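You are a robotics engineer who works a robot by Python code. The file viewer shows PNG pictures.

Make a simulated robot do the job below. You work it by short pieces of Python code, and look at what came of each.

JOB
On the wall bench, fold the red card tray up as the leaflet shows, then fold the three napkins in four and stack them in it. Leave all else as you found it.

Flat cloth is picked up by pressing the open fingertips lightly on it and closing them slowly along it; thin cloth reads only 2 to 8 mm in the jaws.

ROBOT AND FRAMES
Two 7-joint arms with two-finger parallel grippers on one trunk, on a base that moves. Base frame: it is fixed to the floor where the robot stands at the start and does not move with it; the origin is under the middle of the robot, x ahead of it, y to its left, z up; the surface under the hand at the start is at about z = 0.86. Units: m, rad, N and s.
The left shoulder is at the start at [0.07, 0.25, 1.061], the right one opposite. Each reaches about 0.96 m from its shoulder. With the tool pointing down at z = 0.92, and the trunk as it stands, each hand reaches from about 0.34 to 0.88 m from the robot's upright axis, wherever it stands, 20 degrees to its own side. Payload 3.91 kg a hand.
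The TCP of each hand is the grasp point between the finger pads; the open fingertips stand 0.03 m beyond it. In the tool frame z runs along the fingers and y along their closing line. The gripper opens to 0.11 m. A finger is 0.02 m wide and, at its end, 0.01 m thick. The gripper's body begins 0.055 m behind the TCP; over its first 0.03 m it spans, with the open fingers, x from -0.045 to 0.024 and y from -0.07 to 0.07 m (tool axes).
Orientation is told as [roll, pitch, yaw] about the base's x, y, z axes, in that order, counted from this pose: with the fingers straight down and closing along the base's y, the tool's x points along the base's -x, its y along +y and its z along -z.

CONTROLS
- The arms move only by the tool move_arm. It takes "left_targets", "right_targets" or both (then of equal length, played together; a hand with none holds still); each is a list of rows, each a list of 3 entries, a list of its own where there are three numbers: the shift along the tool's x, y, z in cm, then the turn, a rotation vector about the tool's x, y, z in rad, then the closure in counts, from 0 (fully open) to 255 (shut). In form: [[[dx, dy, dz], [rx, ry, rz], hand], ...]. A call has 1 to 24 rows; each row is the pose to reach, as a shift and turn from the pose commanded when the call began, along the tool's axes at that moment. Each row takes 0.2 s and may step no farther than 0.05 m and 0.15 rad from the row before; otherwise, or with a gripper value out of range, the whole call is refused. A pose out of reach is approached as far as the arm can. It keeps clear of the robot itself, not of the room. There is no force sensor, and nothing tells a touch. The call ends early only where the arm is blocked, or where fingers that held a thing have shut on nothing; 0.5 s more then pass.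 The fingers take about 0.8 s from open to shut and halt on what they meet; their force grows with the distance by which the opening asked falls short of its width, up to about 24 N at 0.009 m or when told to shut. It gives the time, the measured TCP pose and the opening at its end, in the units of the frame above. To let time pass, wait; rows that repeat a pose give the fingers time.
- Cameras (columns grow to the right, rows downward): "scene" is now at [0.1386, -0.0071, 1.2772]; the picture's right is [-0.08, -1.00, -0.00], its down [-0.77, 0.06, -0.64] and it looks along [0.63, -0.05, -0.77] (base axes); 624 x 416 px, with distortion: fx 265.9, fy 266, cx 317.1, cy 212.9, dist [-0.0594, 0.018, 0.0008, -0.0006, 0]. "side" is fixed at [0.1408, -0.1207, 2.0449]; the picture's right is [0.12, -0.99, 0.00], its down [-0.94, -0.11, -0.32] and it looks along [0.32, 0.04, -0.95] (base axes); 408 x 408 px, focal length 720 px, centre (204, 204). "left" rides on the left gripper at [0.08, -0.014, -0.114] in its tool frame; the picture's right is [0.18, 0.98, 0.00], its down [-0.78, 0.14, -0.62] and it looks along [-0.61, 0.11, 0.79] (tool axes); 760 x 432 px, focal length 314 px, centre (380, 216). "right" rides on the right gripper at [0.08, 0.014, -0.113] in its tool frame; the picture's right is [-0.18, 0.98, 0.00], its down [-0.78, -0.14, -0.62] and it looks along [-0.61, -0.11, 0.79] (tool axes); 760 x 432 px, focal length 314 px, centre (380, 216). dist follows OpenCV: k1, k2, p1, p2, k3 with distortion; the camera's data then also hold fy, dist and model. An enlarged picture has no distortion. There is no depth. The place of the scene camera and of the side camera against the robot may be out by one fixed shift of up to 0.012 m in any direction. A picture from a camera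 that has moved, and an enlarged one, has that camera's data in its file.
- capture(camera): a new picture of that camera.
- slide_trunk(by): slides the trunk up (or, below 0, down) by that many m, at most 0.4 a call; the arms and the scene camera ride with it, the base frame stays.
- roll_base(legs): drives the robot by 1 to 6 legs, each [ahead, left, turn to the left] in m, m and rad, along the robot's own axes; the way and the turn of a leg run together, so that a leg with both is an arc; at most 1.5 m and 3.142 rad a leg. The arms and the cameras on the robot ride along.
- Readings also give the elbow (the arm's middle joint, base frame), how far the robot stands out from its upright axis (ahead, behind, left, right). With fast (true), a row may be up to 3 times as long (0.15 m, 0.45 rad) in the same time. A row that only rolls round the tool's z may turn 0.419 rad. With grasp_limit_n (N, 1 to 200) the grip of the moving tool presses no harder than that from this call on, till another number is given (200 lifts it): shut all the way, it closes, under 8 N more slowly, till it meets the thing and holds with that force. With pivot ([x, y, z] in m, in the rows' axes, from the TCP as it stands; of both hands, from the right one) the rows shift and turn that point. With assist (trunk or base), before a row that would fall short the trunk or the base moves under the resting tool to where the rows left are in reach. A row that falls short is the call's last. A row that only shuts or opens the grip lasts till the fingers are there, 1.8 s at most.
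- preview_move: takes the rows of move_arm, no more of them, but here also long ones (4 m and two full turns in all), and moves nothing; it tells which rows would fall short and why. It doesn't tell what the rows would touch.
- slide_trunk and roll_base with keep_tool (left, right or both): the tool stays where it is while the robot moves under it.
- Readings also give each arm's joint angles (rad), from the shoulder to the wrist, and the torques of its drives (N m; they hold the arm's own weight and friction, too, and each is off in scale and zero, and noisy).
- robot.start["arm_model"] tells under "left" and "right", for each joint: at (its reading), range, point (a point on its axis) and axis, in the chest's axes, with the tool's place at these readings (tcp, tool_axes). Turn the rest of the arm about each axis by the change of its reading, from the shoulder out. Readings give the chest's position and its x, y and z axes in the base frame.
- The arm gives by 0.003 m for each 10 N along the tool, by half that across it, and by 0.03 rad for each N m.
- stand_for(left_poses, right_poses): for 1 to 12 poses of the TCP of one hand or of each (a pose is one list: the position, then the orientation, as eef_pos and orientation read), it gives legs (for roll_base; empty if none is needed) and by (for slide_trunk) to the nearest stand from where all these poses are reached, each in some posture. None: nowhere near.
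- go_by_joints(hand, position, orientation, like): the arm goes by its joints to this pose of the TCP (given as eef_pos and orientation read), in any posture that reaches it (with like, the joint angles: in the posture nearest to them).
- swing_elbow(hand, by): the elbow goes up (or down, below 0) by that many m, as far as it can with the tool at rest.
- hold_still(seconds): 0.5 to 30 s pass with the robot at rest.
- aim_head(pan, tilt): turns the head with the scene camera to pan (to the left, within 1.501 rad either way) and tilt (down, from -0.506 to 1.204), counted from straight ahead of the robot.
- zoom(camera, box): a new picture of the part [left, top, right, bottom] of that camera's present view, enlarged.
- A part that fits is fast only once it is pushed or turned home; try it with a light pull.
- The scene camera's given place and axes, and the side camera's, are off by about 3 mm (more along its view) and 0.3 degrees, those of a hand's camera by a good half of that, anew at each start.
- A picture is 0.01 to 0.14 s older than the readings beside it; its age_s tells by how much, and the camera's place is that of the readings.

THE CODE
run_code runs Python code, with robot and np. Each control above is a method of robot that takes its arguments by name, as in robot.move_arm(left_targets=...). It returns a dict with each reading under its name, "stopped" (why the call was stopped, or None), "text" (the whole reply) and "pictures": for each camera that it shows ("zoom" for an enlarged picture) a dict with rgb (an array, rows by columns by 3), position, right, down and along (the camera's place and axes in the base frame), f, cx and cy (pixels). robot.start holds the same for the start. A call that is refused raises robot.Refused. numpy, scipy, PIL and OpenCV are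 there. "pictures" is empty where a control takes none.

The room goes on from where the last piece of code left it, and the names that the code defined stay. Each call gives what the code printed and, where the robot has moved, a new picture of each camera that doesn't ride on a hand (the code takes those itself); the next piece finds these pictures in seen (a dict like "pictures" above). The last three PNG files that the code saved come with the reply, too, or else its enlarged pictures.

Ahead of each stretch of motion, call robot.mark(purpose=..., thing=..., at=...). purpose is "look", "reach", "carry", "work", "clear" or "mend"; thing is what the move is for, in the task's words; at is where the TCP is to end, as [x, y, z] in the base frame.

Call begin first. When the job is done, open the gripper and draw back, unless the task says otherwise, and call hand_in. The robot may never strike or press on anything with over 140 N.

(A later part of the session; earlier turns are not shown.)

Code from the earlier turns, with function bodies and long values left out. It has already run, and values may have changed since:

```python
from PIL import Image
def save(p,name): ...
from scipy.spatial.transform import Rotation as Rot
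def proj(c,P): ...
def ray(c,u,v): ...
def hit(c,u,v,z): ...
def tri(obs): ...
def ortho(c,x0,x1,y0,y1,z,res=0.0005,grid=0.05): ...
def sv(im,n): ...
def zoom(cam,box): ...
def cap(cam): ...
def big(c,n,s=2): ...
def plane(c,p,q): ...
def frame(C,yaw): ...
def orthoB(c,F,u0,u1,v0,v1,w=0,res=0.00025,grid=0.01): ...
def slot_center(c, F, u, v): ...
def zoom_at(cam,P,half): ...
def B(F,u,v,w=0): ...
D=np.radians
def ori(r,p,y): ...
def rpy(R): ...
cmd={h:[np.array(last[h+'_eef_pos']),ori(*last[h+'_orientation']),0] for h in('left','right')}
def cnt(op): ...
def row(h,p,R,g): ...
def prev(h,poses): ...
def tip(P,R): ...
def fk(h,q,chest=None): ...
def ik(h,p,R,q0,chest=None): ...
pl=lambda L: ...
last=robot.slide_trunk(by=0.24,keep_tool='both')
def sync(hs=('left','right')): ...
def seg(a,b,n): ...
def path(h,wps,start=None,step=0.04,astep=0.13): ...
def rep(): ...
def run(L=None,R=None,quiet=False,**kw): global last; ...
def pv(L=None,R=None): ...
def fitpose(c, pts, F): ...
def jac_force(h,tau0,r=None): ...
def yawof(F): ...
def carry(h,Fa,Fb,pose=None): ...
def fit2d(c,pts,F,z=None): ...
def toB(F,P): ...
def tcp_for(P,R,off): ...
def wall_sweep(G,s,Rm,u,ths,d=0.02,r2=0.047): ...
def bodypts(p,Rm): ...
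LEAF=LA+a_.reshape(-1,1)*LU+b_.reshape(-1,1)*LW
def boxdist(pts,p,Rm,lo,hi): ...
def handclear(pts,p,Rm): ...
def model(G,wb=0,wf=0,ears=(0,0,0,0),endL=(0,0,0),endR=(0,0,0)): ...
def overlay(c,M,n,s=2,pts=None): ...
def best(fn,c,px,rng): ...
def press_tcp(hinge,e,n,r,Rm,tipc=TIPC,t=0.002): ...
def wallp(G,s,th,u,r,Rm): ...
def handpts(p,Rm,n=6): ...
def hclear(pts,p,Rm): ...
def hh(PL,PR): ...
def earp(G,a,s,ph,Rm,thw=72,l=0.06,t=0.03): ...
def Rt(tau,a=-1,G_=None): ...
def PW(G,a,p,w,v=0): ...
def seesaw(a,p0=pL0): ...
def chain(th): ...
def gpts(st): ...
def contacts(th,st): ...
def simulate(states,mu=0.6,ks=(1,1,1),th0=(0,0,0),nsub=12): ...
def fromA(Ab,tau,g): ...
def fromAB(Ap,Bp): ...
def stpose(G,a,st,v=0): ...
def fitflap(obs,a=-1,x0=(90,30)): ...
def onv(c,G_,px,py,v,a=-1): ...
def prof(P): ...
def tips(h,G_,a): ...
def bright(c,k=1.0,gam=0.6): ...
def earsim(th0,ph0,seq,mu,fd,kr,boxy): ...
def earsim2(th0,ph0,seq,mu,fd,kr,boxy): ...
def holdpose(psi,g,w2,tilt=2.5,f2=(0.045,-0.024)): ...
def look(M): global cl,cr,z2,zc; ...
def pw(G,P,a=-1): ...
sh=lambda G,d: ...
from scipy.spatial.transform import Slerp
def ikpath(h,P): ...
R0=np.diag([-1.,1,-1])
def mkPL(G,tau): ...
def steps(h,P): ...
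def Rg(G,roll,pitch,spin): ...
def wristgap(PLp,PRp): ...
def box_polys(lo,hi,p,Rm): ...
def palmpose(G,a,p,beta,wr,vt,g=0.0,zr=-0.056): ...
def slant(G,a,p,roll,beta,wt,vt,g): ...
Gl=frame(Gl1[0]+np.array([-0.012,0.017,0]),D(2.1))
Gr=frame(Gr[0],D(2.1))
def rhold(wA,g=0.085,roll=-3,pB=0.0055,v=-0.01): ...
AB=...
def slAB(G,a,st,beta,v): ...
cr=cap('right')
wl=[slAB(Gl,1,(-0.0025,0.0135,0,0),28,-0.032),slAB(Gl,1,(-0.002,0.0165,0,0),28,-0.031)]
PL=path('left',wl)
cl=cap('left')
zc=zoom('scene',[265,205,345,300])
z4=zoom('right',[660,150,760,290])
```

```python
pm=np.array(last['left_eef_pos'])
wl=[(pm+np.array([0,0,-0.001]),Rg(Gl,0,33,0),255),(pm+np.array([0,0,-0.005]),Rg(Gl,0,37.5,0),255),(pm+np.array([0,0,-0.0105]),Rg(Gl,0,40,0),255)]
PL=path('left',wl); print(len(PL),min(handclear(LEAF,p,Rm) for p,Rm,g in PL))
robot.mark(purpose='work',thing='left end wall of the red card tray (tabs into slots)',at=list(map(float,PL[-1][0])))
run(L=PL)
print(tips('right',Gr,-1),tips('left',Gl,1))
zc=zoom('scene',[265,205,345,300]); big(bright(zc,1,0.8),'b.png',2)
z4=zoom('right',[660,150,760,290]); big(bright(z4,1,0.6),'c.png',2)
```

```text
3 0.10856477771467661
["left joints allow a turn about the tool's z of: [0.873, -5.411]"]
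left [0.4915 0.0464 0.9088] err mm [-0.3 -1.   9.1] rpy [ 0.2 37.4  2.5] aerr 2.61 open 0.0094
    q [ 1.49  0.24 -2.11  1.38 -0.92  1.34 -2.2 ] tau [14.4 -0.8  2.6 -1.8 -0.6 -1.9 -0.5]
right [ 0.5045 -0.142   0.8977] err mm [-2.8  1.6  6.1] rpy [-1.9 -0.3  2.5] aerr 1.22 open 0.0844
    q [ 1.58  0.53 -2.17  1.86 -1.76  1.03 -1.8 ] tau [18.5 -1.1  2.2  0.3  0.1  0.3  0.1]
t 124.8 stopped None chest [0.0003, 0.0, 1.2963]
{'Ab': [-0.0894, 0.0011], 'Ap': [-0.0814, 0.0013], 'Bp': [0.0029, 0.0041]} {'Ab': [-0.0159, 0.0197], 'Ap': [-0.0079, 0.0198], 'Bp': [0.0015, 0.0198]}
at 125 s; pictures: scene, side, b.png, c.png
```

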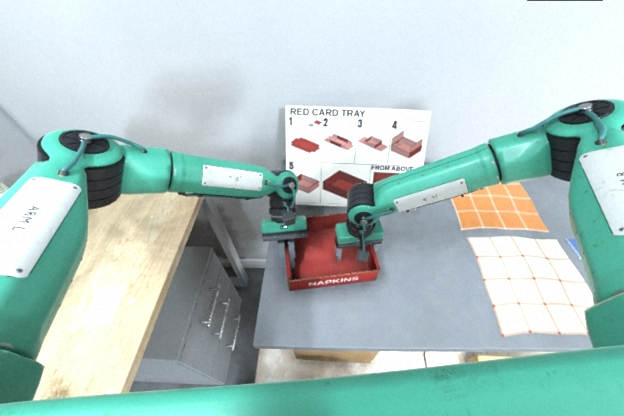

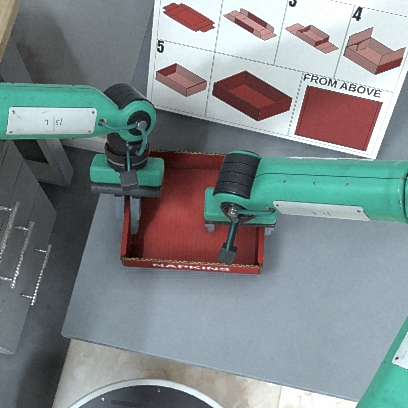

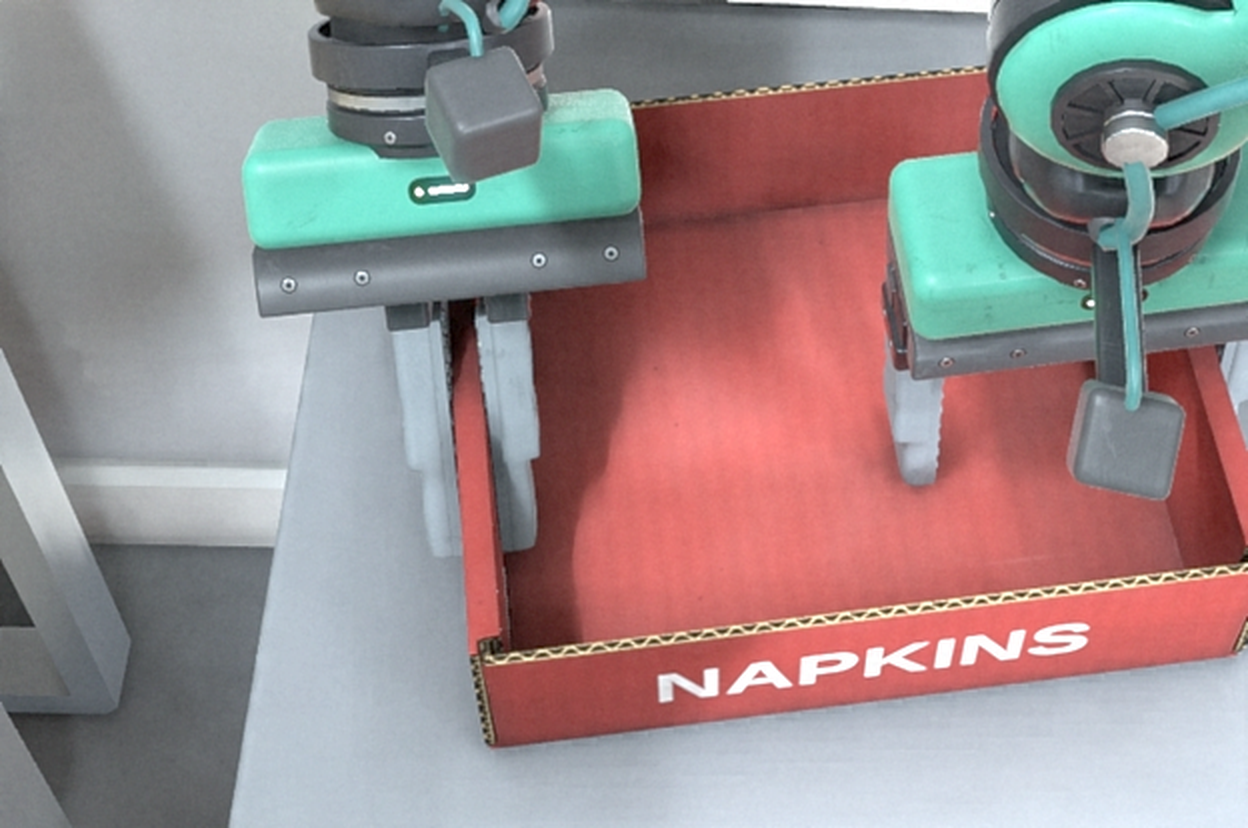

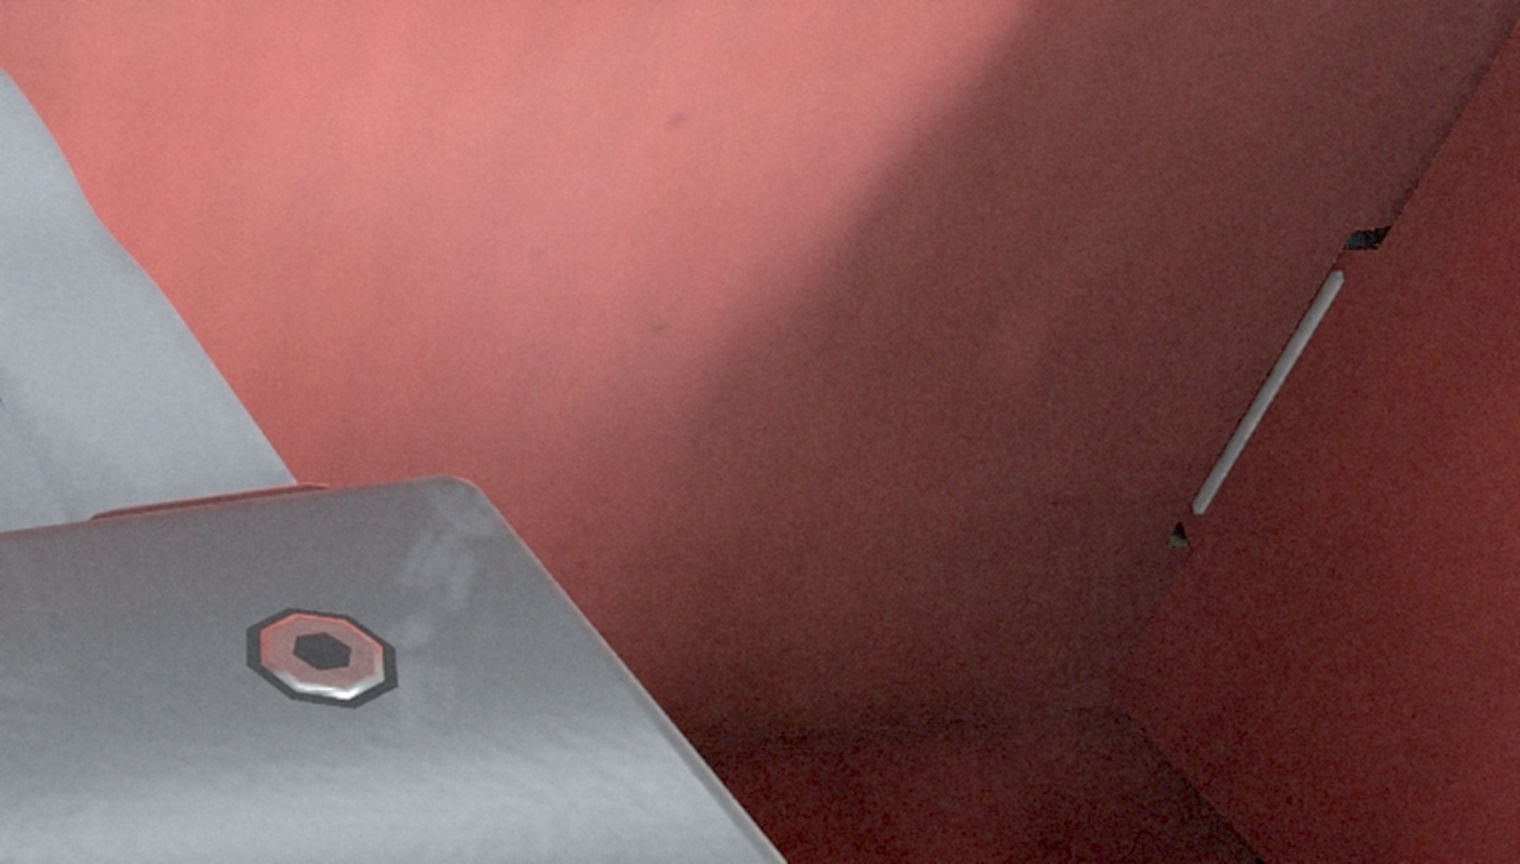

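```python
wl=[(pm+np.array([0,0,-0.015]),Rg(Gl,0,40.5,0),255)]
PL=path('left',wl)
run(L=PL)
print(tips('left',Gl,1))
z4=zoom('right',[660,150,760,290]); big(bright(z4,1,0.6),'c.png',2)
```

```text
["left joints allow a turn about the tool's z of: [0.873, -5.411]"]
left [0.4916 0.0466 0.9083] err mm [-0.2 -0.8 13.1] rpy [ 0.  37.7  2.3] aerr 2.81 open 0.0092
    q [ 1.49  0.24 -2.11  1.37 -0.92  1.34 -2.2 ] tau [ 8.2  0.6 -0.9 -4.  -2.  -3.  -0.5]
right [ 0.5044 -0.142   0.8977] err mm [-2.9  1.6  6.1] rpy [-1.9 -0.3  2.4] aerr 1.19 open 0.0846
    q [ 1.58  0.52 -2.17  1.85 -1.76  1.03 -1.8 ] tau [18.2 -1.   1.8  0.9  0.2  0.3  0. ]
t 125.3 stopped None chest [-0.0011, 0.0, 1.2962]
{'Ab': [-0.0156, 0.0194], 'Ap': [-0.0076, 0.0194], 'Bp': [0.0016, 0.0194]}
at 125 s; pictures: scene, side, c.png
```

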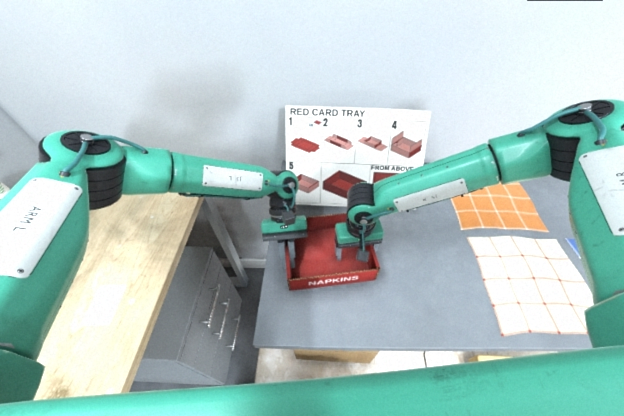

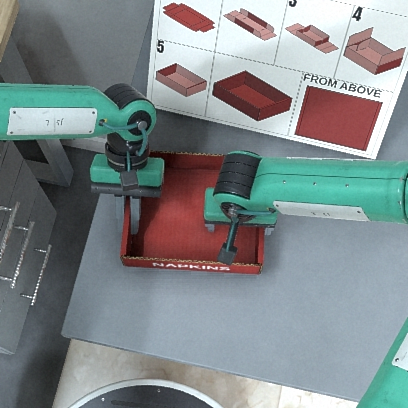

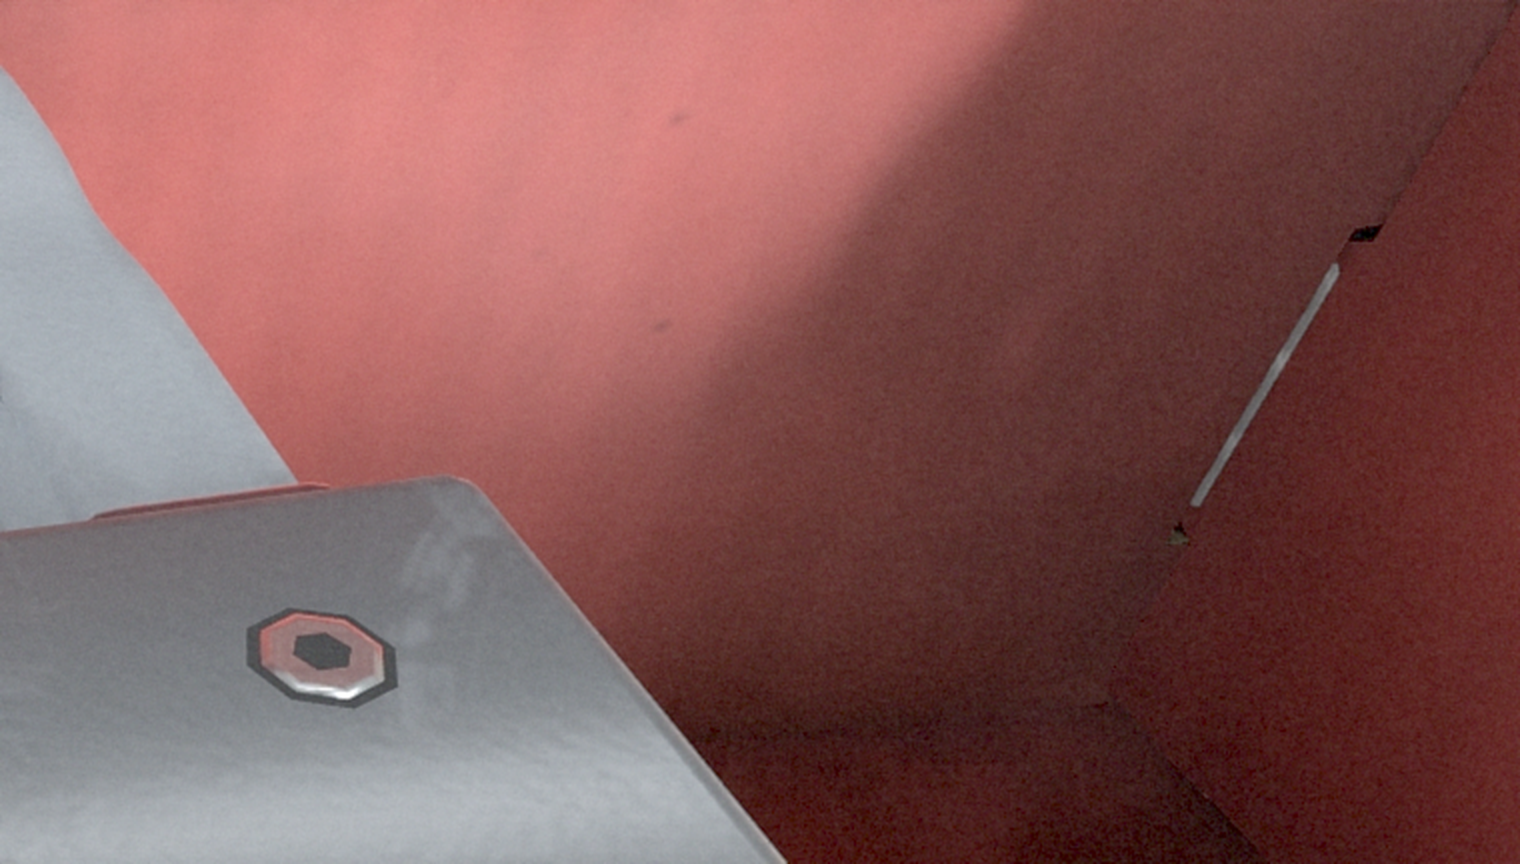

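```python
pa,Ra,_=cmd['left']; pb,Rb,gb=cmd['right']
Rdn=ori(0,0,D(-3))
wl=[(pa+np.array([0,0,0.001]),Ra,cnt(0.028)),(pm+np.array([0,0,0.008]),Rg(Gl,0,38,0),cnt(0.032)),(pm+np.array([0.002,0,0.04]),Rg(Gl,0,31,0),cnt(0.04)),(pm+np.array([-0.003,0,0.075]),Rg(Gl,0,23,0),cnt(0.05)),(np.array([0.46,0.07,1.03]),Rdn,cnt(0.06))]
wr=[(pb,Rb,gb),(pb+np.array([-0.001,-0.001,0.012]),Rb,gb),(pb+np.array([-0.001,-0.004,0.05]),Rg(Gr,-1,0,0),gb),(pb+np.array([-0.004,-0.006,0.088]),Rg(Gr,0,0,0),gb),(np.array([0.47,-0.17,1.03]),Rdn,cnt(0.06),0.018)]
PL=path('left',wl); PR=path('right',wr); print(len(PL),len(PR),hh(PL,PR))
robot.mark(purpose='clear',thing='red card tray',at=list(map(float,PL[-1][0])))
run(L=PL,R=PR)
zc=zoom('scene',[270,200,395,300]); big(bright(zc,1,0.8),'a.png',2)
cl=cap('left'); big(bright(cl,1,0.8),'b.png',2)
cr=cap('right'); big(bright(cr,1,0.8),'c.png',2)
```

```text
9 8 [0.046 0.046 0.053 0.057 0.062 0.073 0.084 0.094 0.099]
["left joints allow a turn about the tool's z of: [1.222, -4.712]", "right joints allow a turn about the tool's z of: [4.712, -1.222]"]
left [0.4589 0.0714 1.028 ] err mm [-1.1  1.4 -2. ] rpy [-0.3 -0.3 -3.3] aerr 0.52 open 0.0603
    q [ 1.95  0.37 -2.21  2.07 -1.47  0.97 -1.65] tau [19.6  1.4  7.5 -1.2  0.3 -0.2 -0.2]
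right [ 0.4687 -0.1689  1.0289] err mm [-1.3  1.1 -1.1] rpy [-0.6  0.1 -3. ] aerr 0.58 open 0.0598
    q [ 1.82  0.71 -2.08  2.13 -1.6   1.19 -1.72] tau [26.5 -2.   7.   0.6  0.1  0.1 -0. ]
t 128.6 stopped None chest [0.0051, -0.0004, 1.2954]
at 129 s; pictures: scene, side, a.png, b.png, c.png
```

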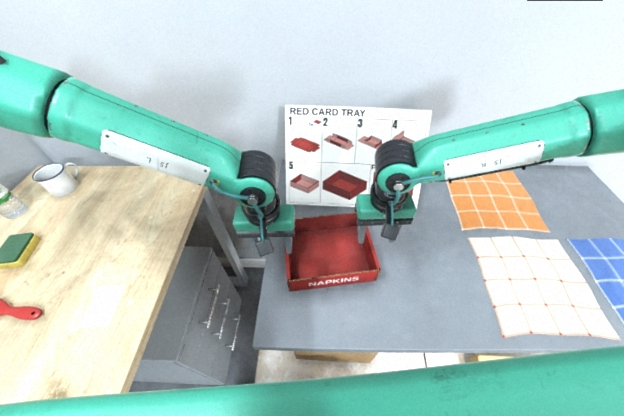

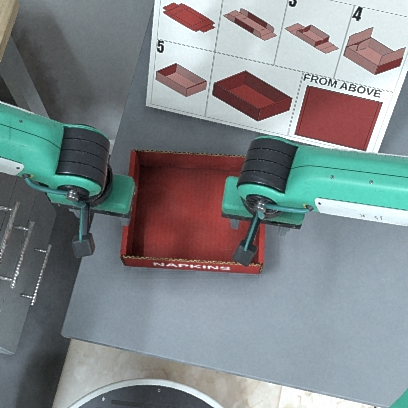

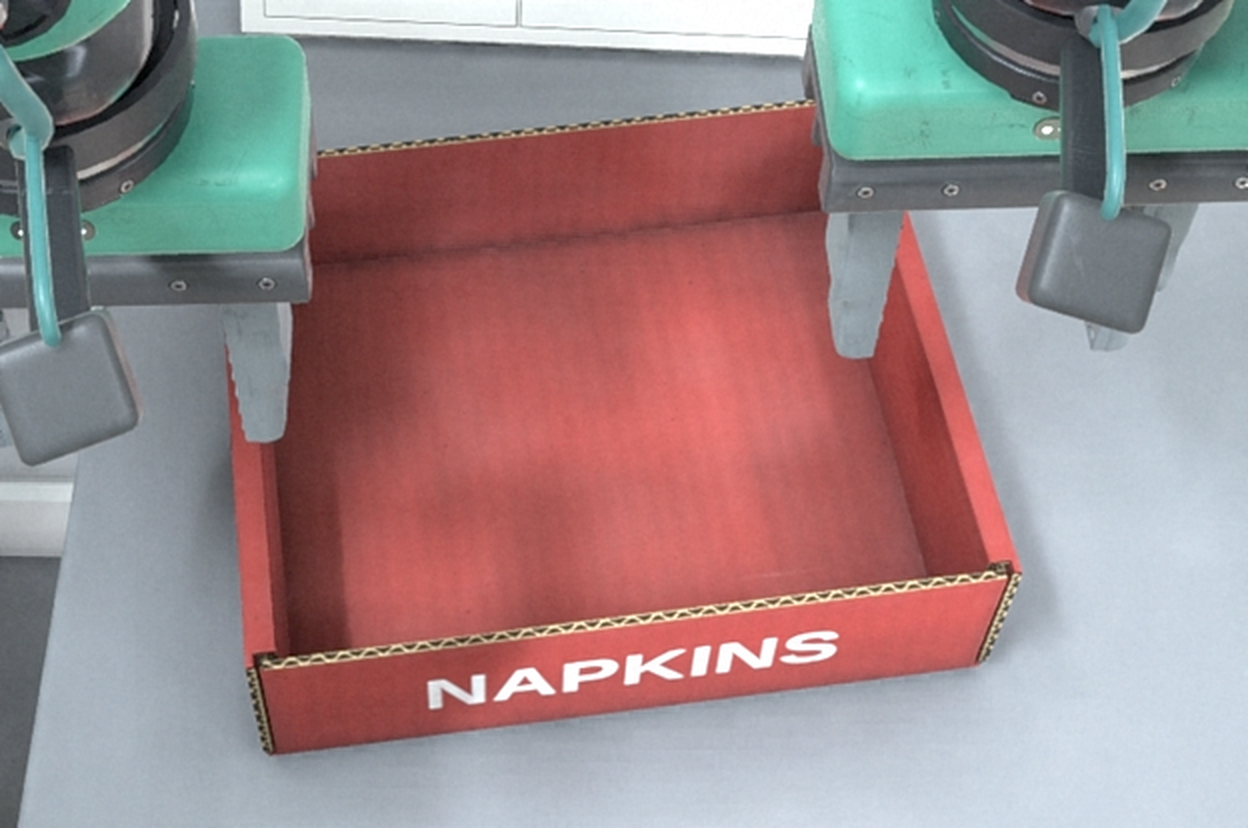

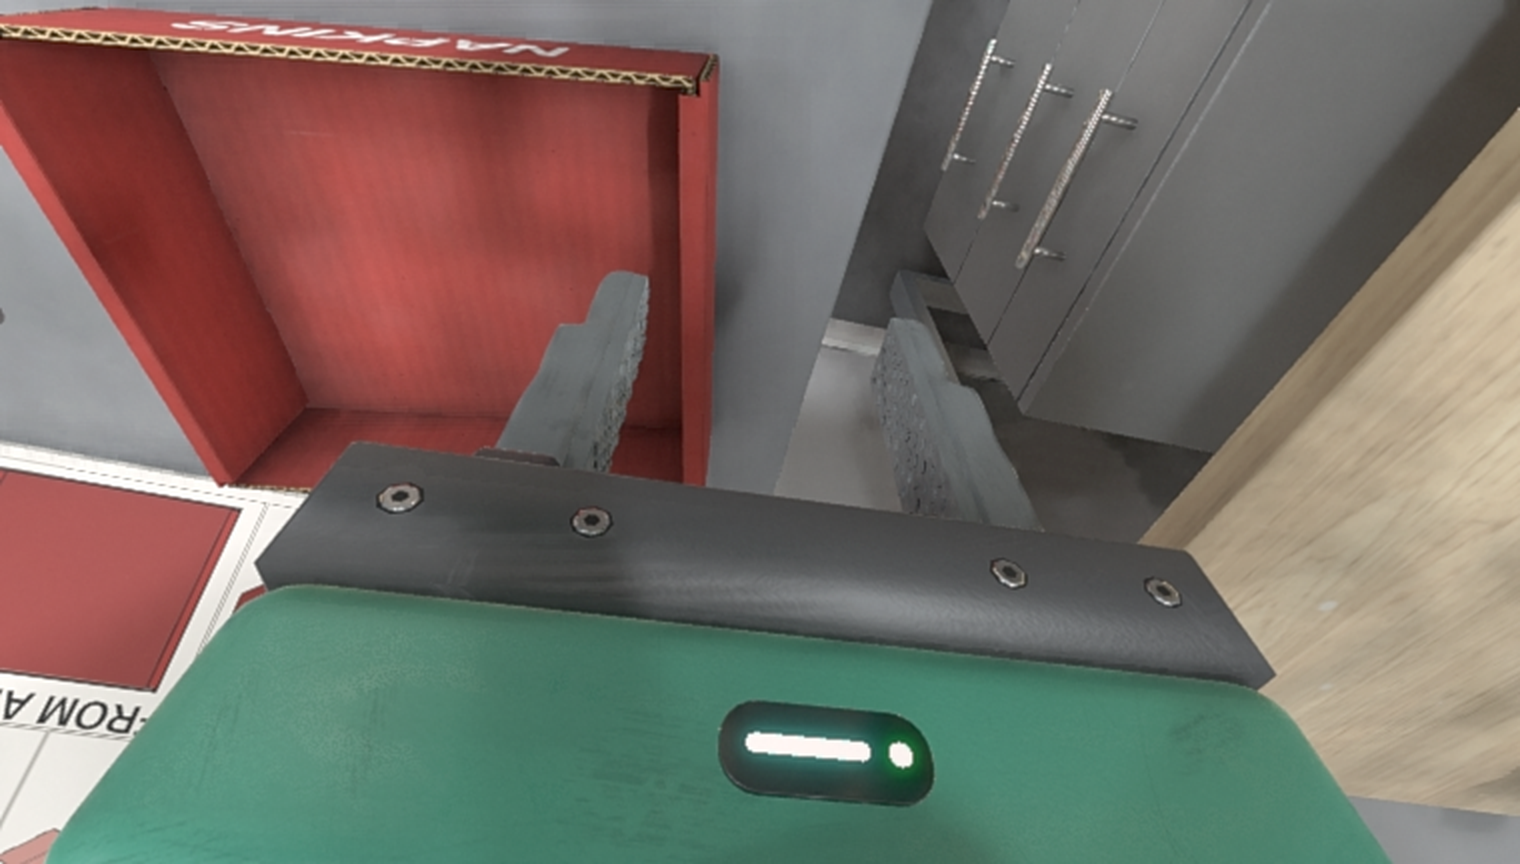

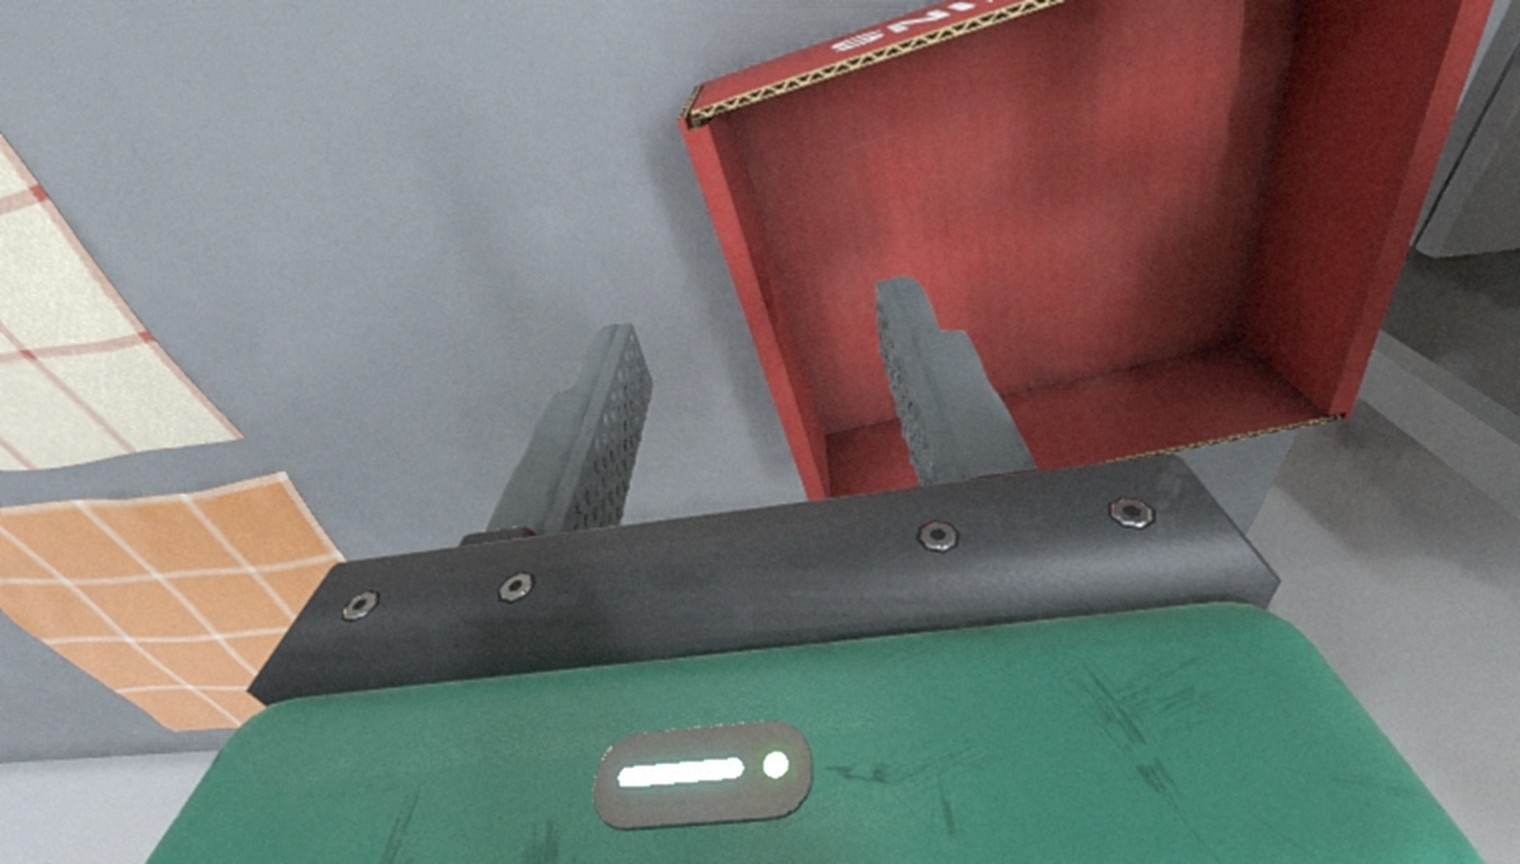

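```python
sc0=cap('scene')
robot.mark(purpose='look',thing='napkins',at=list(map(float,cmd['right'][0])))
last=robot.aim_head(pan=-1.05,tilt=0.85)
sc=cap('scene'); big(sc,'a.png',2)
print(sc['position'],last['text'])
```

```text
[ 0.0986 -0.0755  1.5148] time_s: 130.2
left_eef_pos: [0.459, 0.0709, 1.0283]
left_orientation: [-0.005, -0.005, -0.058]
left_opening: 0.0603
left_joint angles: [1.951, 0.372, -2.211, 2.068, -1.471, 0.972, -1.648]
left_joint torques: [19.48, 1.51, 7.68, -1.67, 0.28, -0.33, -0.11]
left_elbow: [0.4262, 0.3802, 1.4251]
right_eef_pos: [0.4687, -0.169, 1.0288]
right_orientation: [-0.01, 0.002, -0.052]
right_opening: 0.0598
right_joint angles: [1.815, 0.712, -2.079, 2.128, -1.597, 1.19, -1.716]
right_joint torques: [25.72, -1.66, 6.6, 0.66, 0.08, 0.0, 0.02]
right_elbow: [0.3769, -0.498, 1.362]
trunk travel left (down, up): [-0.731, 0.209]
robot x, y, heading: [-0.0007, 0.0003, 0.002]
stands out: [0.52, 0.29, 0.46, 0.58]
chest position: [0.0051, -0.0006, 1.2954]
chest axes: [[1.0, 0.0, -0.0039], [0.0, 1.0, 0.0005], [0.0039, -0.0005, 1.0]]
head pan, tilt: [-1.052, 0.852]
at 130 s; pictures: scene, side, a.png
```

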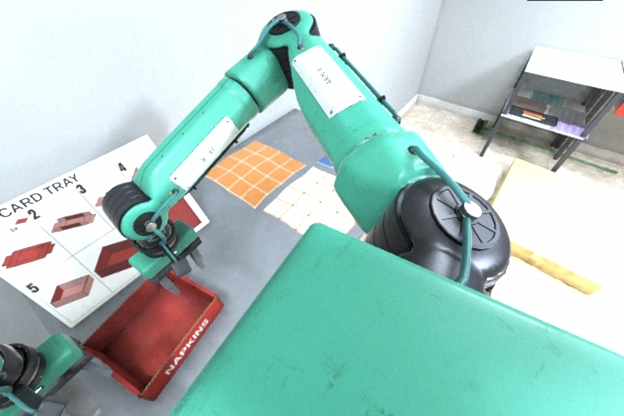

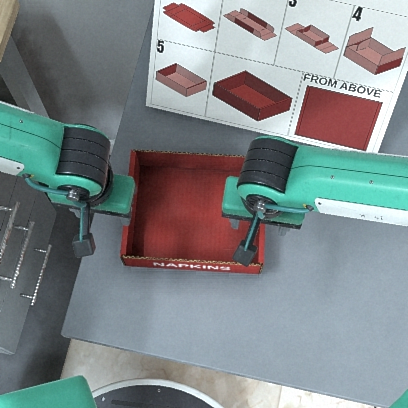

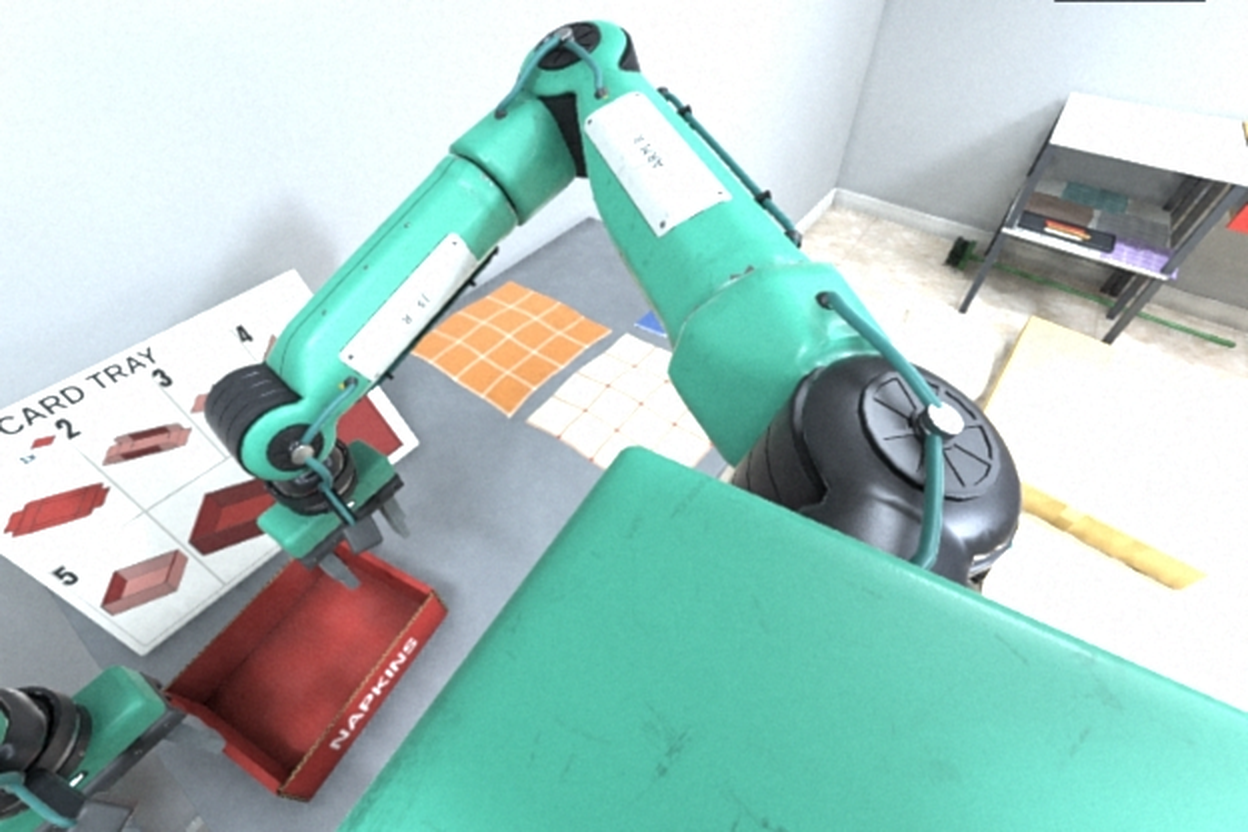

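```python
z5=zoom('scene',[470,140,624,360]); 
im=z5['rgb'].astype(float)/255; d=dict(z5); d['rgb']=(im**3*255).astype(np.uint8); big(d,'a.png',2)
sv(ortho(sc0,0.15,0.95,-1.15,-0.25,0.861,res=0.0008),'b.png')
for nm,(u_,v_) in dict(c1=(1030,317),c2=(1112,345),c3=(985,400),t1=(1025,490),t2=(1200,578),leg=(963,310),leg2=(1107,341),corner=(836,200),sh1=(1020,520),sh2=(985,590),sh3=(1248,705),sh4=(880,330),sh5=(960,385)).items(): print(nm,hit(sc,u_/2,v_/2,0).round(2))
print('bench far right',hit(sc,590/2,217/2,0.861).round(3))
sv(robot.start['pictures']['scene']['rgb'],'c.png')
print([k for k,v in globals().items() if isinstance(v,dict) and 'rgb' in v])
```

```text
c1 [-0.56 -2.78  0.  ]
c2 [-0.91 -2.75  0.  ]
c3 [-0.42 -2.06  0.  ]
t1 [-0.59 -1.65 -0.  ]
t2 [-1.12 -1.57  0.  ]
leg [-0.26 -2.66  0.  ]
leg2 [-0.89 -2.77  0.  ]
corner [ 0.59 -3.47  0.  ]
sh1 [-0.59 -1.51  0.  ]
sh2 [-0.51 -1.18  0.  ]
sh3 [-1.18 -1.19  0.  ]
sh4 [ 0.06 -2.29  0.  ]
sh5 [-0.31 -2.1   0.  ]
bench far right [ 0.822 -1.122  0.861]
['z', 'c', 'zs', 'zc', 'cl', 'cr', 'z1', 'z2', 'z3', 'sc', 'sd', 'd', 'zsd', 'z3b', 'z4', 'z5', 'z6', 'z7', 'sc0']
at 130 s; pictures: a.png, b.png, c.png
```

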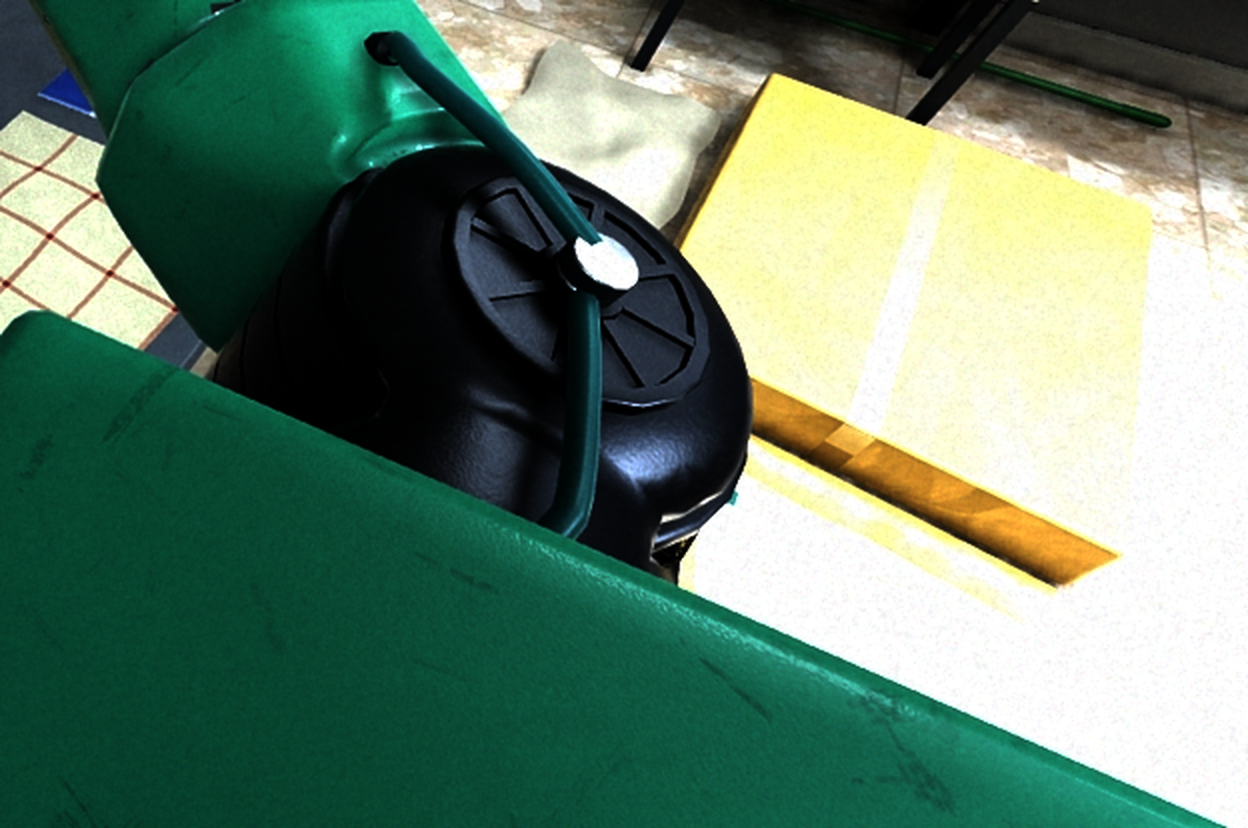

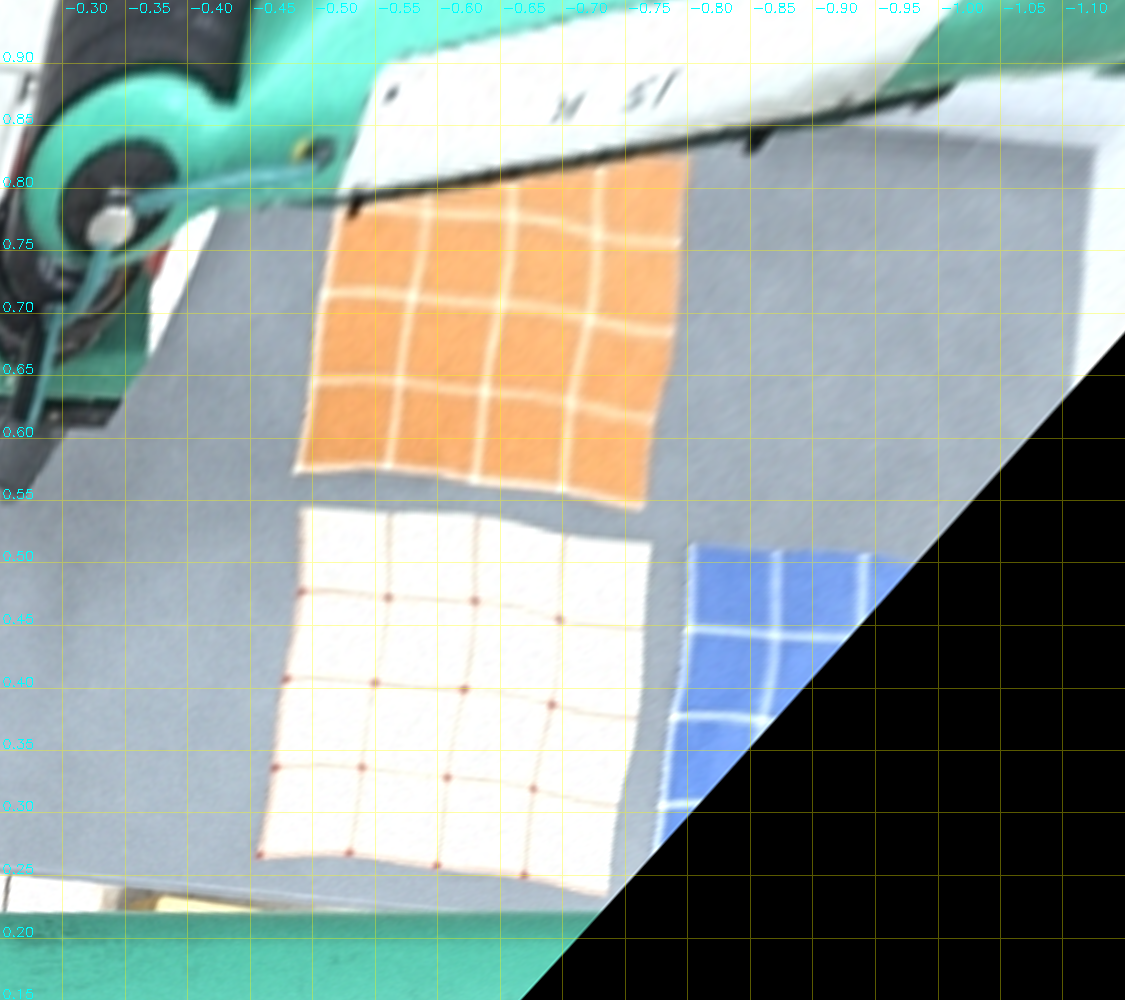

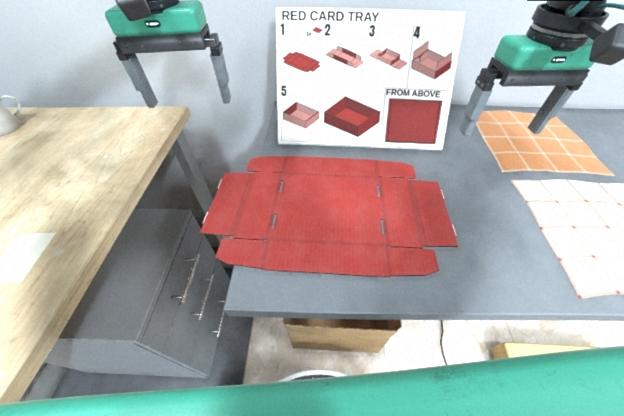

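```python
ims=[]
for k in ['z','c','zs','sd','zsd','z3b']:
    im=Image.fromarray(globals()[k]['rgb']); im.thumbnail((500,330)); ims.append(im); print(k,np.round(globals()[k]['position'],2))
for k in robot.start['pictures']:
    im=Image.fromarray(robot.start['pictures'][k]['rgb']); im.thumbnail((500,330)); ims.append(im); print('start',k,np.round(robot.start['pictures'][k]['position'],2))
W=Image.new('RGB',(1500,330*((len(ims)+2)//3)))
for i,im in enumerate(ims): W.paste(im,(500*(i%3),330*(i//3)))
W.save('a.png')
import os,glob; print(sorted(glob.glob('*.png')))
```

```text
z [ 0.14 -0.12  2.04]
c [ 0.14 -0.12  2.04]
zs [ 0.14 -0.12  2.04]
sd [ 0.14 -0.12  2.04]
zsd [ 0.14 -0.12  2.04]
z3b [ 0.46 -0.17  1.04]
start scene [ 0.14 -0.01  1.28]
start right [ 0.39 -0.32  1.18]
start left [0.48 0.16 1.21]
start side [ 0.14 -0.12  2.04]
['a.png', 'b.png', 'c.png']
at 130 s; pictures: a.png
```

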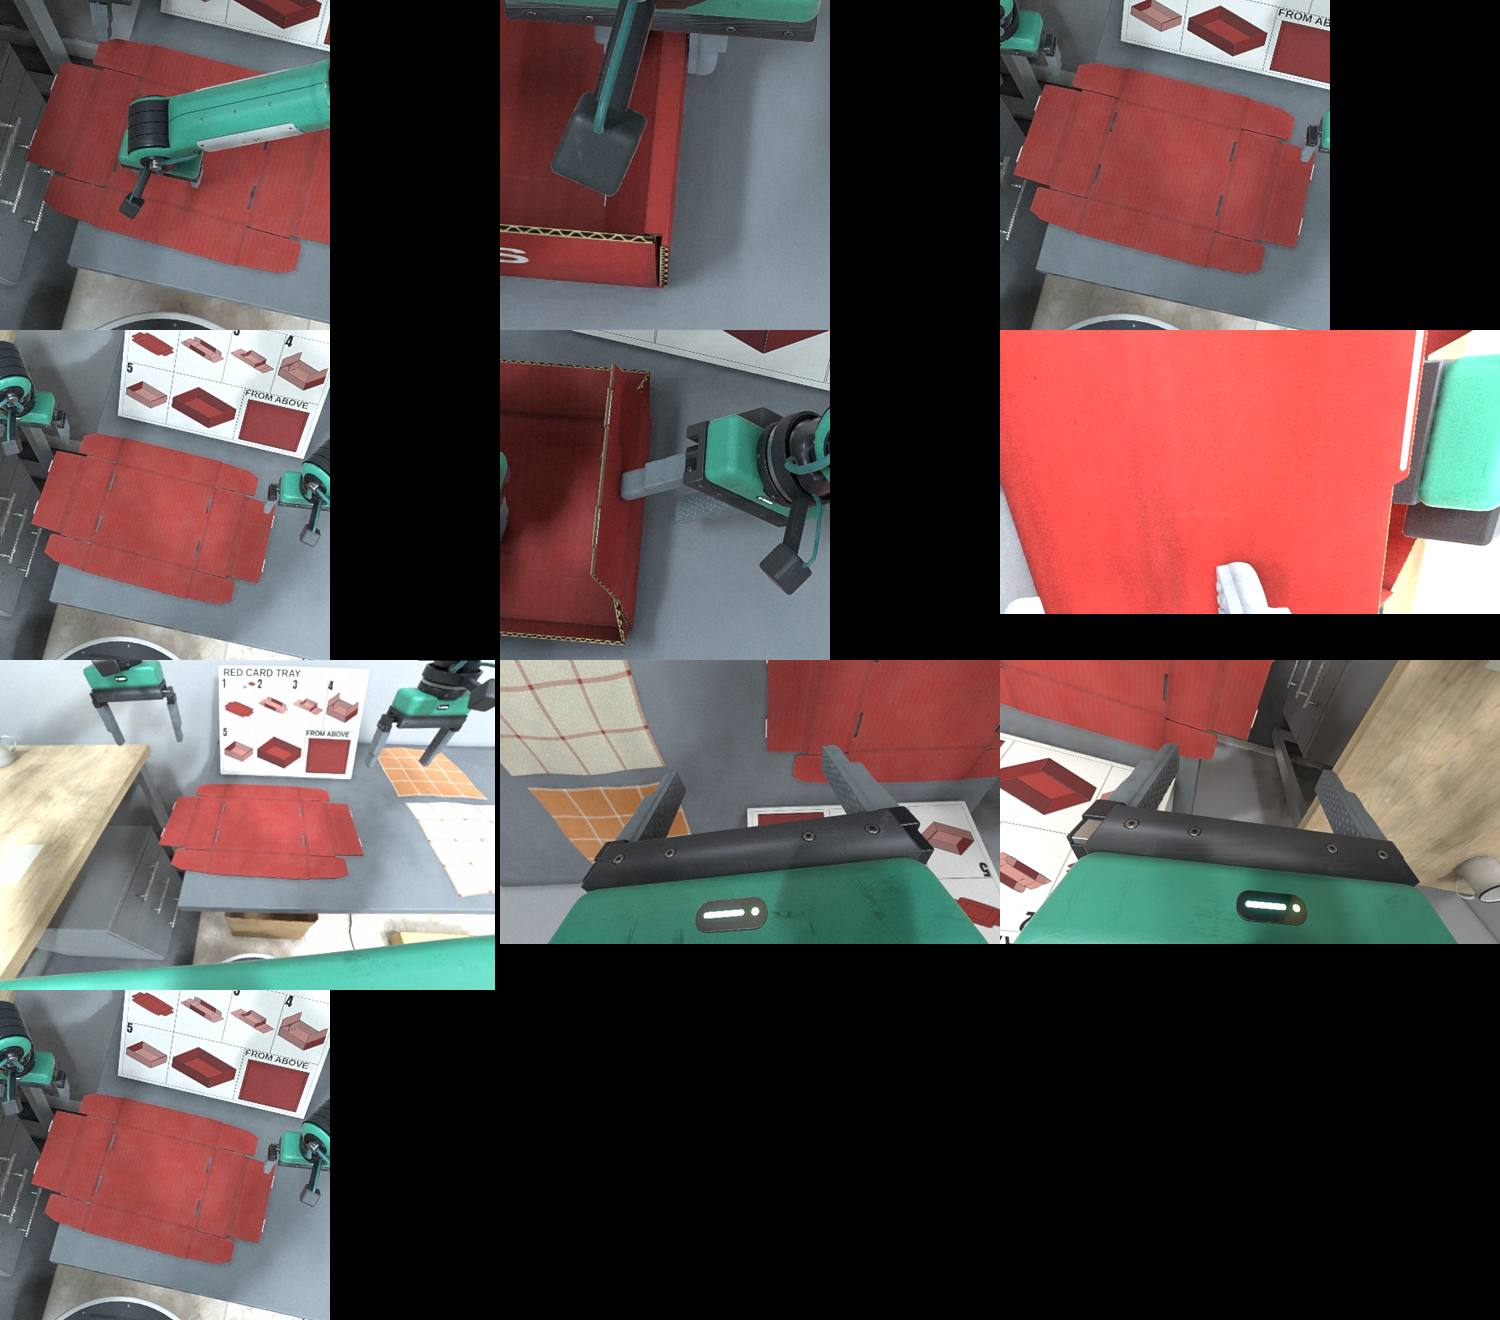

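```python
def Rn(psi,spin,tilt=0,lean=0):
    """spin about the tool, then roll 'tilt' about x, then pitch 'lean' about y, then heading psi (degrees)"""
    return (Rot.from_euler('z',D(psi))*Rot.from_euler('y',D(lean))*Rot.from_euler('x',D(tilt))*Rot.from_euler('z',D(spin))).as_matrix()@R0
from scipy.interpolate import CubicSpline
def curve(h,pts,Rend,gend,n,start=None,ease=True):
    """smooth path through pts, turning and opening on the way"""
    p0_,Ra,ga=start if start is not None else cmd[h]
    Q=np.array([p0_]+[np.array(p,float) for p in pts]); d_=np.r_[0,np.cumsum(np.linalg.norm(np.diff(Q,axis=0),axis=1))]; d_/=d_[-1]
    cs=CubicSpline(d_,Q,bc_type='natural') if len(Q)>2 else (lambda t:Q[0]+(Q[1]-Q[0])*t)
    s_=Slerp([0,1],Rot.from_matrix([Ra,Rend])); out=[]
    for i in range(1,n+1):
        t=i/n; e=t-0.25*np.sin(2*np.pi*t)/(2*np.pi) if ease else t
        out.append((np.array(cs(e)),s_(t).as_matrix(),ga+(gend-ga)*t))
    return out
PR=curve('right',[(0.43,-0.40,1.06),(0.32,-0.55,1.08),(0.18,-0.62,1.08)],Rn(-6.5,-90,17),cnt(0.07),17)
PL=curve('left',[(0.46,0.17,1.03)],Rn(0,90,-15),cnt(0.07),17)
print(steps('right',PR),steps('left',PL)); pv(PL,PR); print(hh(PL,PR).min())
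q=ikpath('right',PR); print(q[[5,10,16]].round(2)); print(fk('right',q[-1])[2].round(2))
print(hit(robot.start['pictures']['scene'],495,345,0.25).round(2),hit(robot.start['pictures']['scene'],443,360,0.0).round(2))
```

```text
(np.float64(0.043), 0.097) (np.float64(0.007), 0.096)
left 17 every row is in reach
right 17 every row is in reach
0.129
[[ 1.93  1.27 -2.14  2.14 -1.5   1.28 -1.71]
 [ 2.    1.86 -2.    2.08 -1.48  1.61 -1.79]
 [ 1.94  2.33 -1.76  2.04 -1.46  1.79 -1.68]]
[[ 0.07 -0.17  1.3 ]
 [ 0.07 -0.25  1.3 ]
 [-0.01 -0.34  1.27]
 [-0.17 -0.55  1.2 ]
 [-0.06 -0.61  1.22]
 [ 0.17 -0.68  1.26]
 [ 0.18 -0.66  1.21]]
[ 0.31 -0.67  0.25] [ 0.32 -0.57  0.  ]
at 130 s; pictures: scene, side
```

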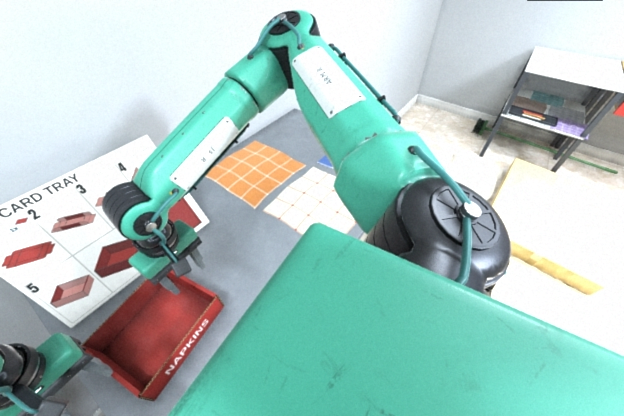

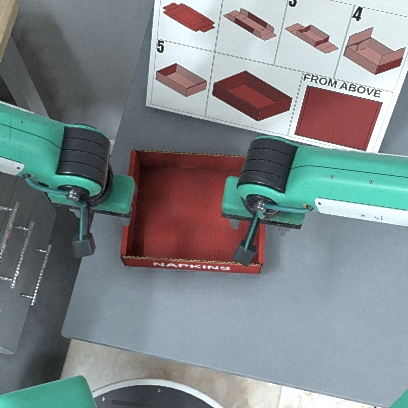

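```python
robot.mark(purpose='look',thing='floor in front of the napkins (before driving there)',at=list(map(float,PR[-1][0])))
run(L=PL,R=PR)
cr=cap('right'); big(cr,'a.png',2)
sv(ortho(cr,-0.8,0.5,-1.4,0.0,0.0,res=0.0015,grid=0.1),'b.png')
```

```text
["left joints allow a turn about the tool's z of: [2.618, -3.316]", "right joints allow a turn about the tool's z of: [6.283, -1.222]"]
left [0.4591 0.1703 1.0286] err mm [-0.9  0.3 -1.4] rpy [-0.2 15.  89.9] aerr 0.18 open 0.0692
    q [ 1.85  0.84 -2.16  2.17 -1.54  0.9  -0.34] tau [17.1 -0.8  7.8 -0.9  0.4 -0.4 -0.2]
right [ 0.18   -0.6196  1.0836] err mm [0.  0.4 3.6] rpy [ -0.1  16.5 -96.3] aerr 0.56 open 0.069
    q [ 1.76  2.31 -1.7   2.05 -1.4   1.67 -1.7 ] tau [-7.6 -4.1  7.5  1.8  0.3 -0.   0. ]
t 134.1 stopped None chest [0.0015, -0.0013, 1.2962]
at 134 s; pictures: scene, side, a.png, b.png
```

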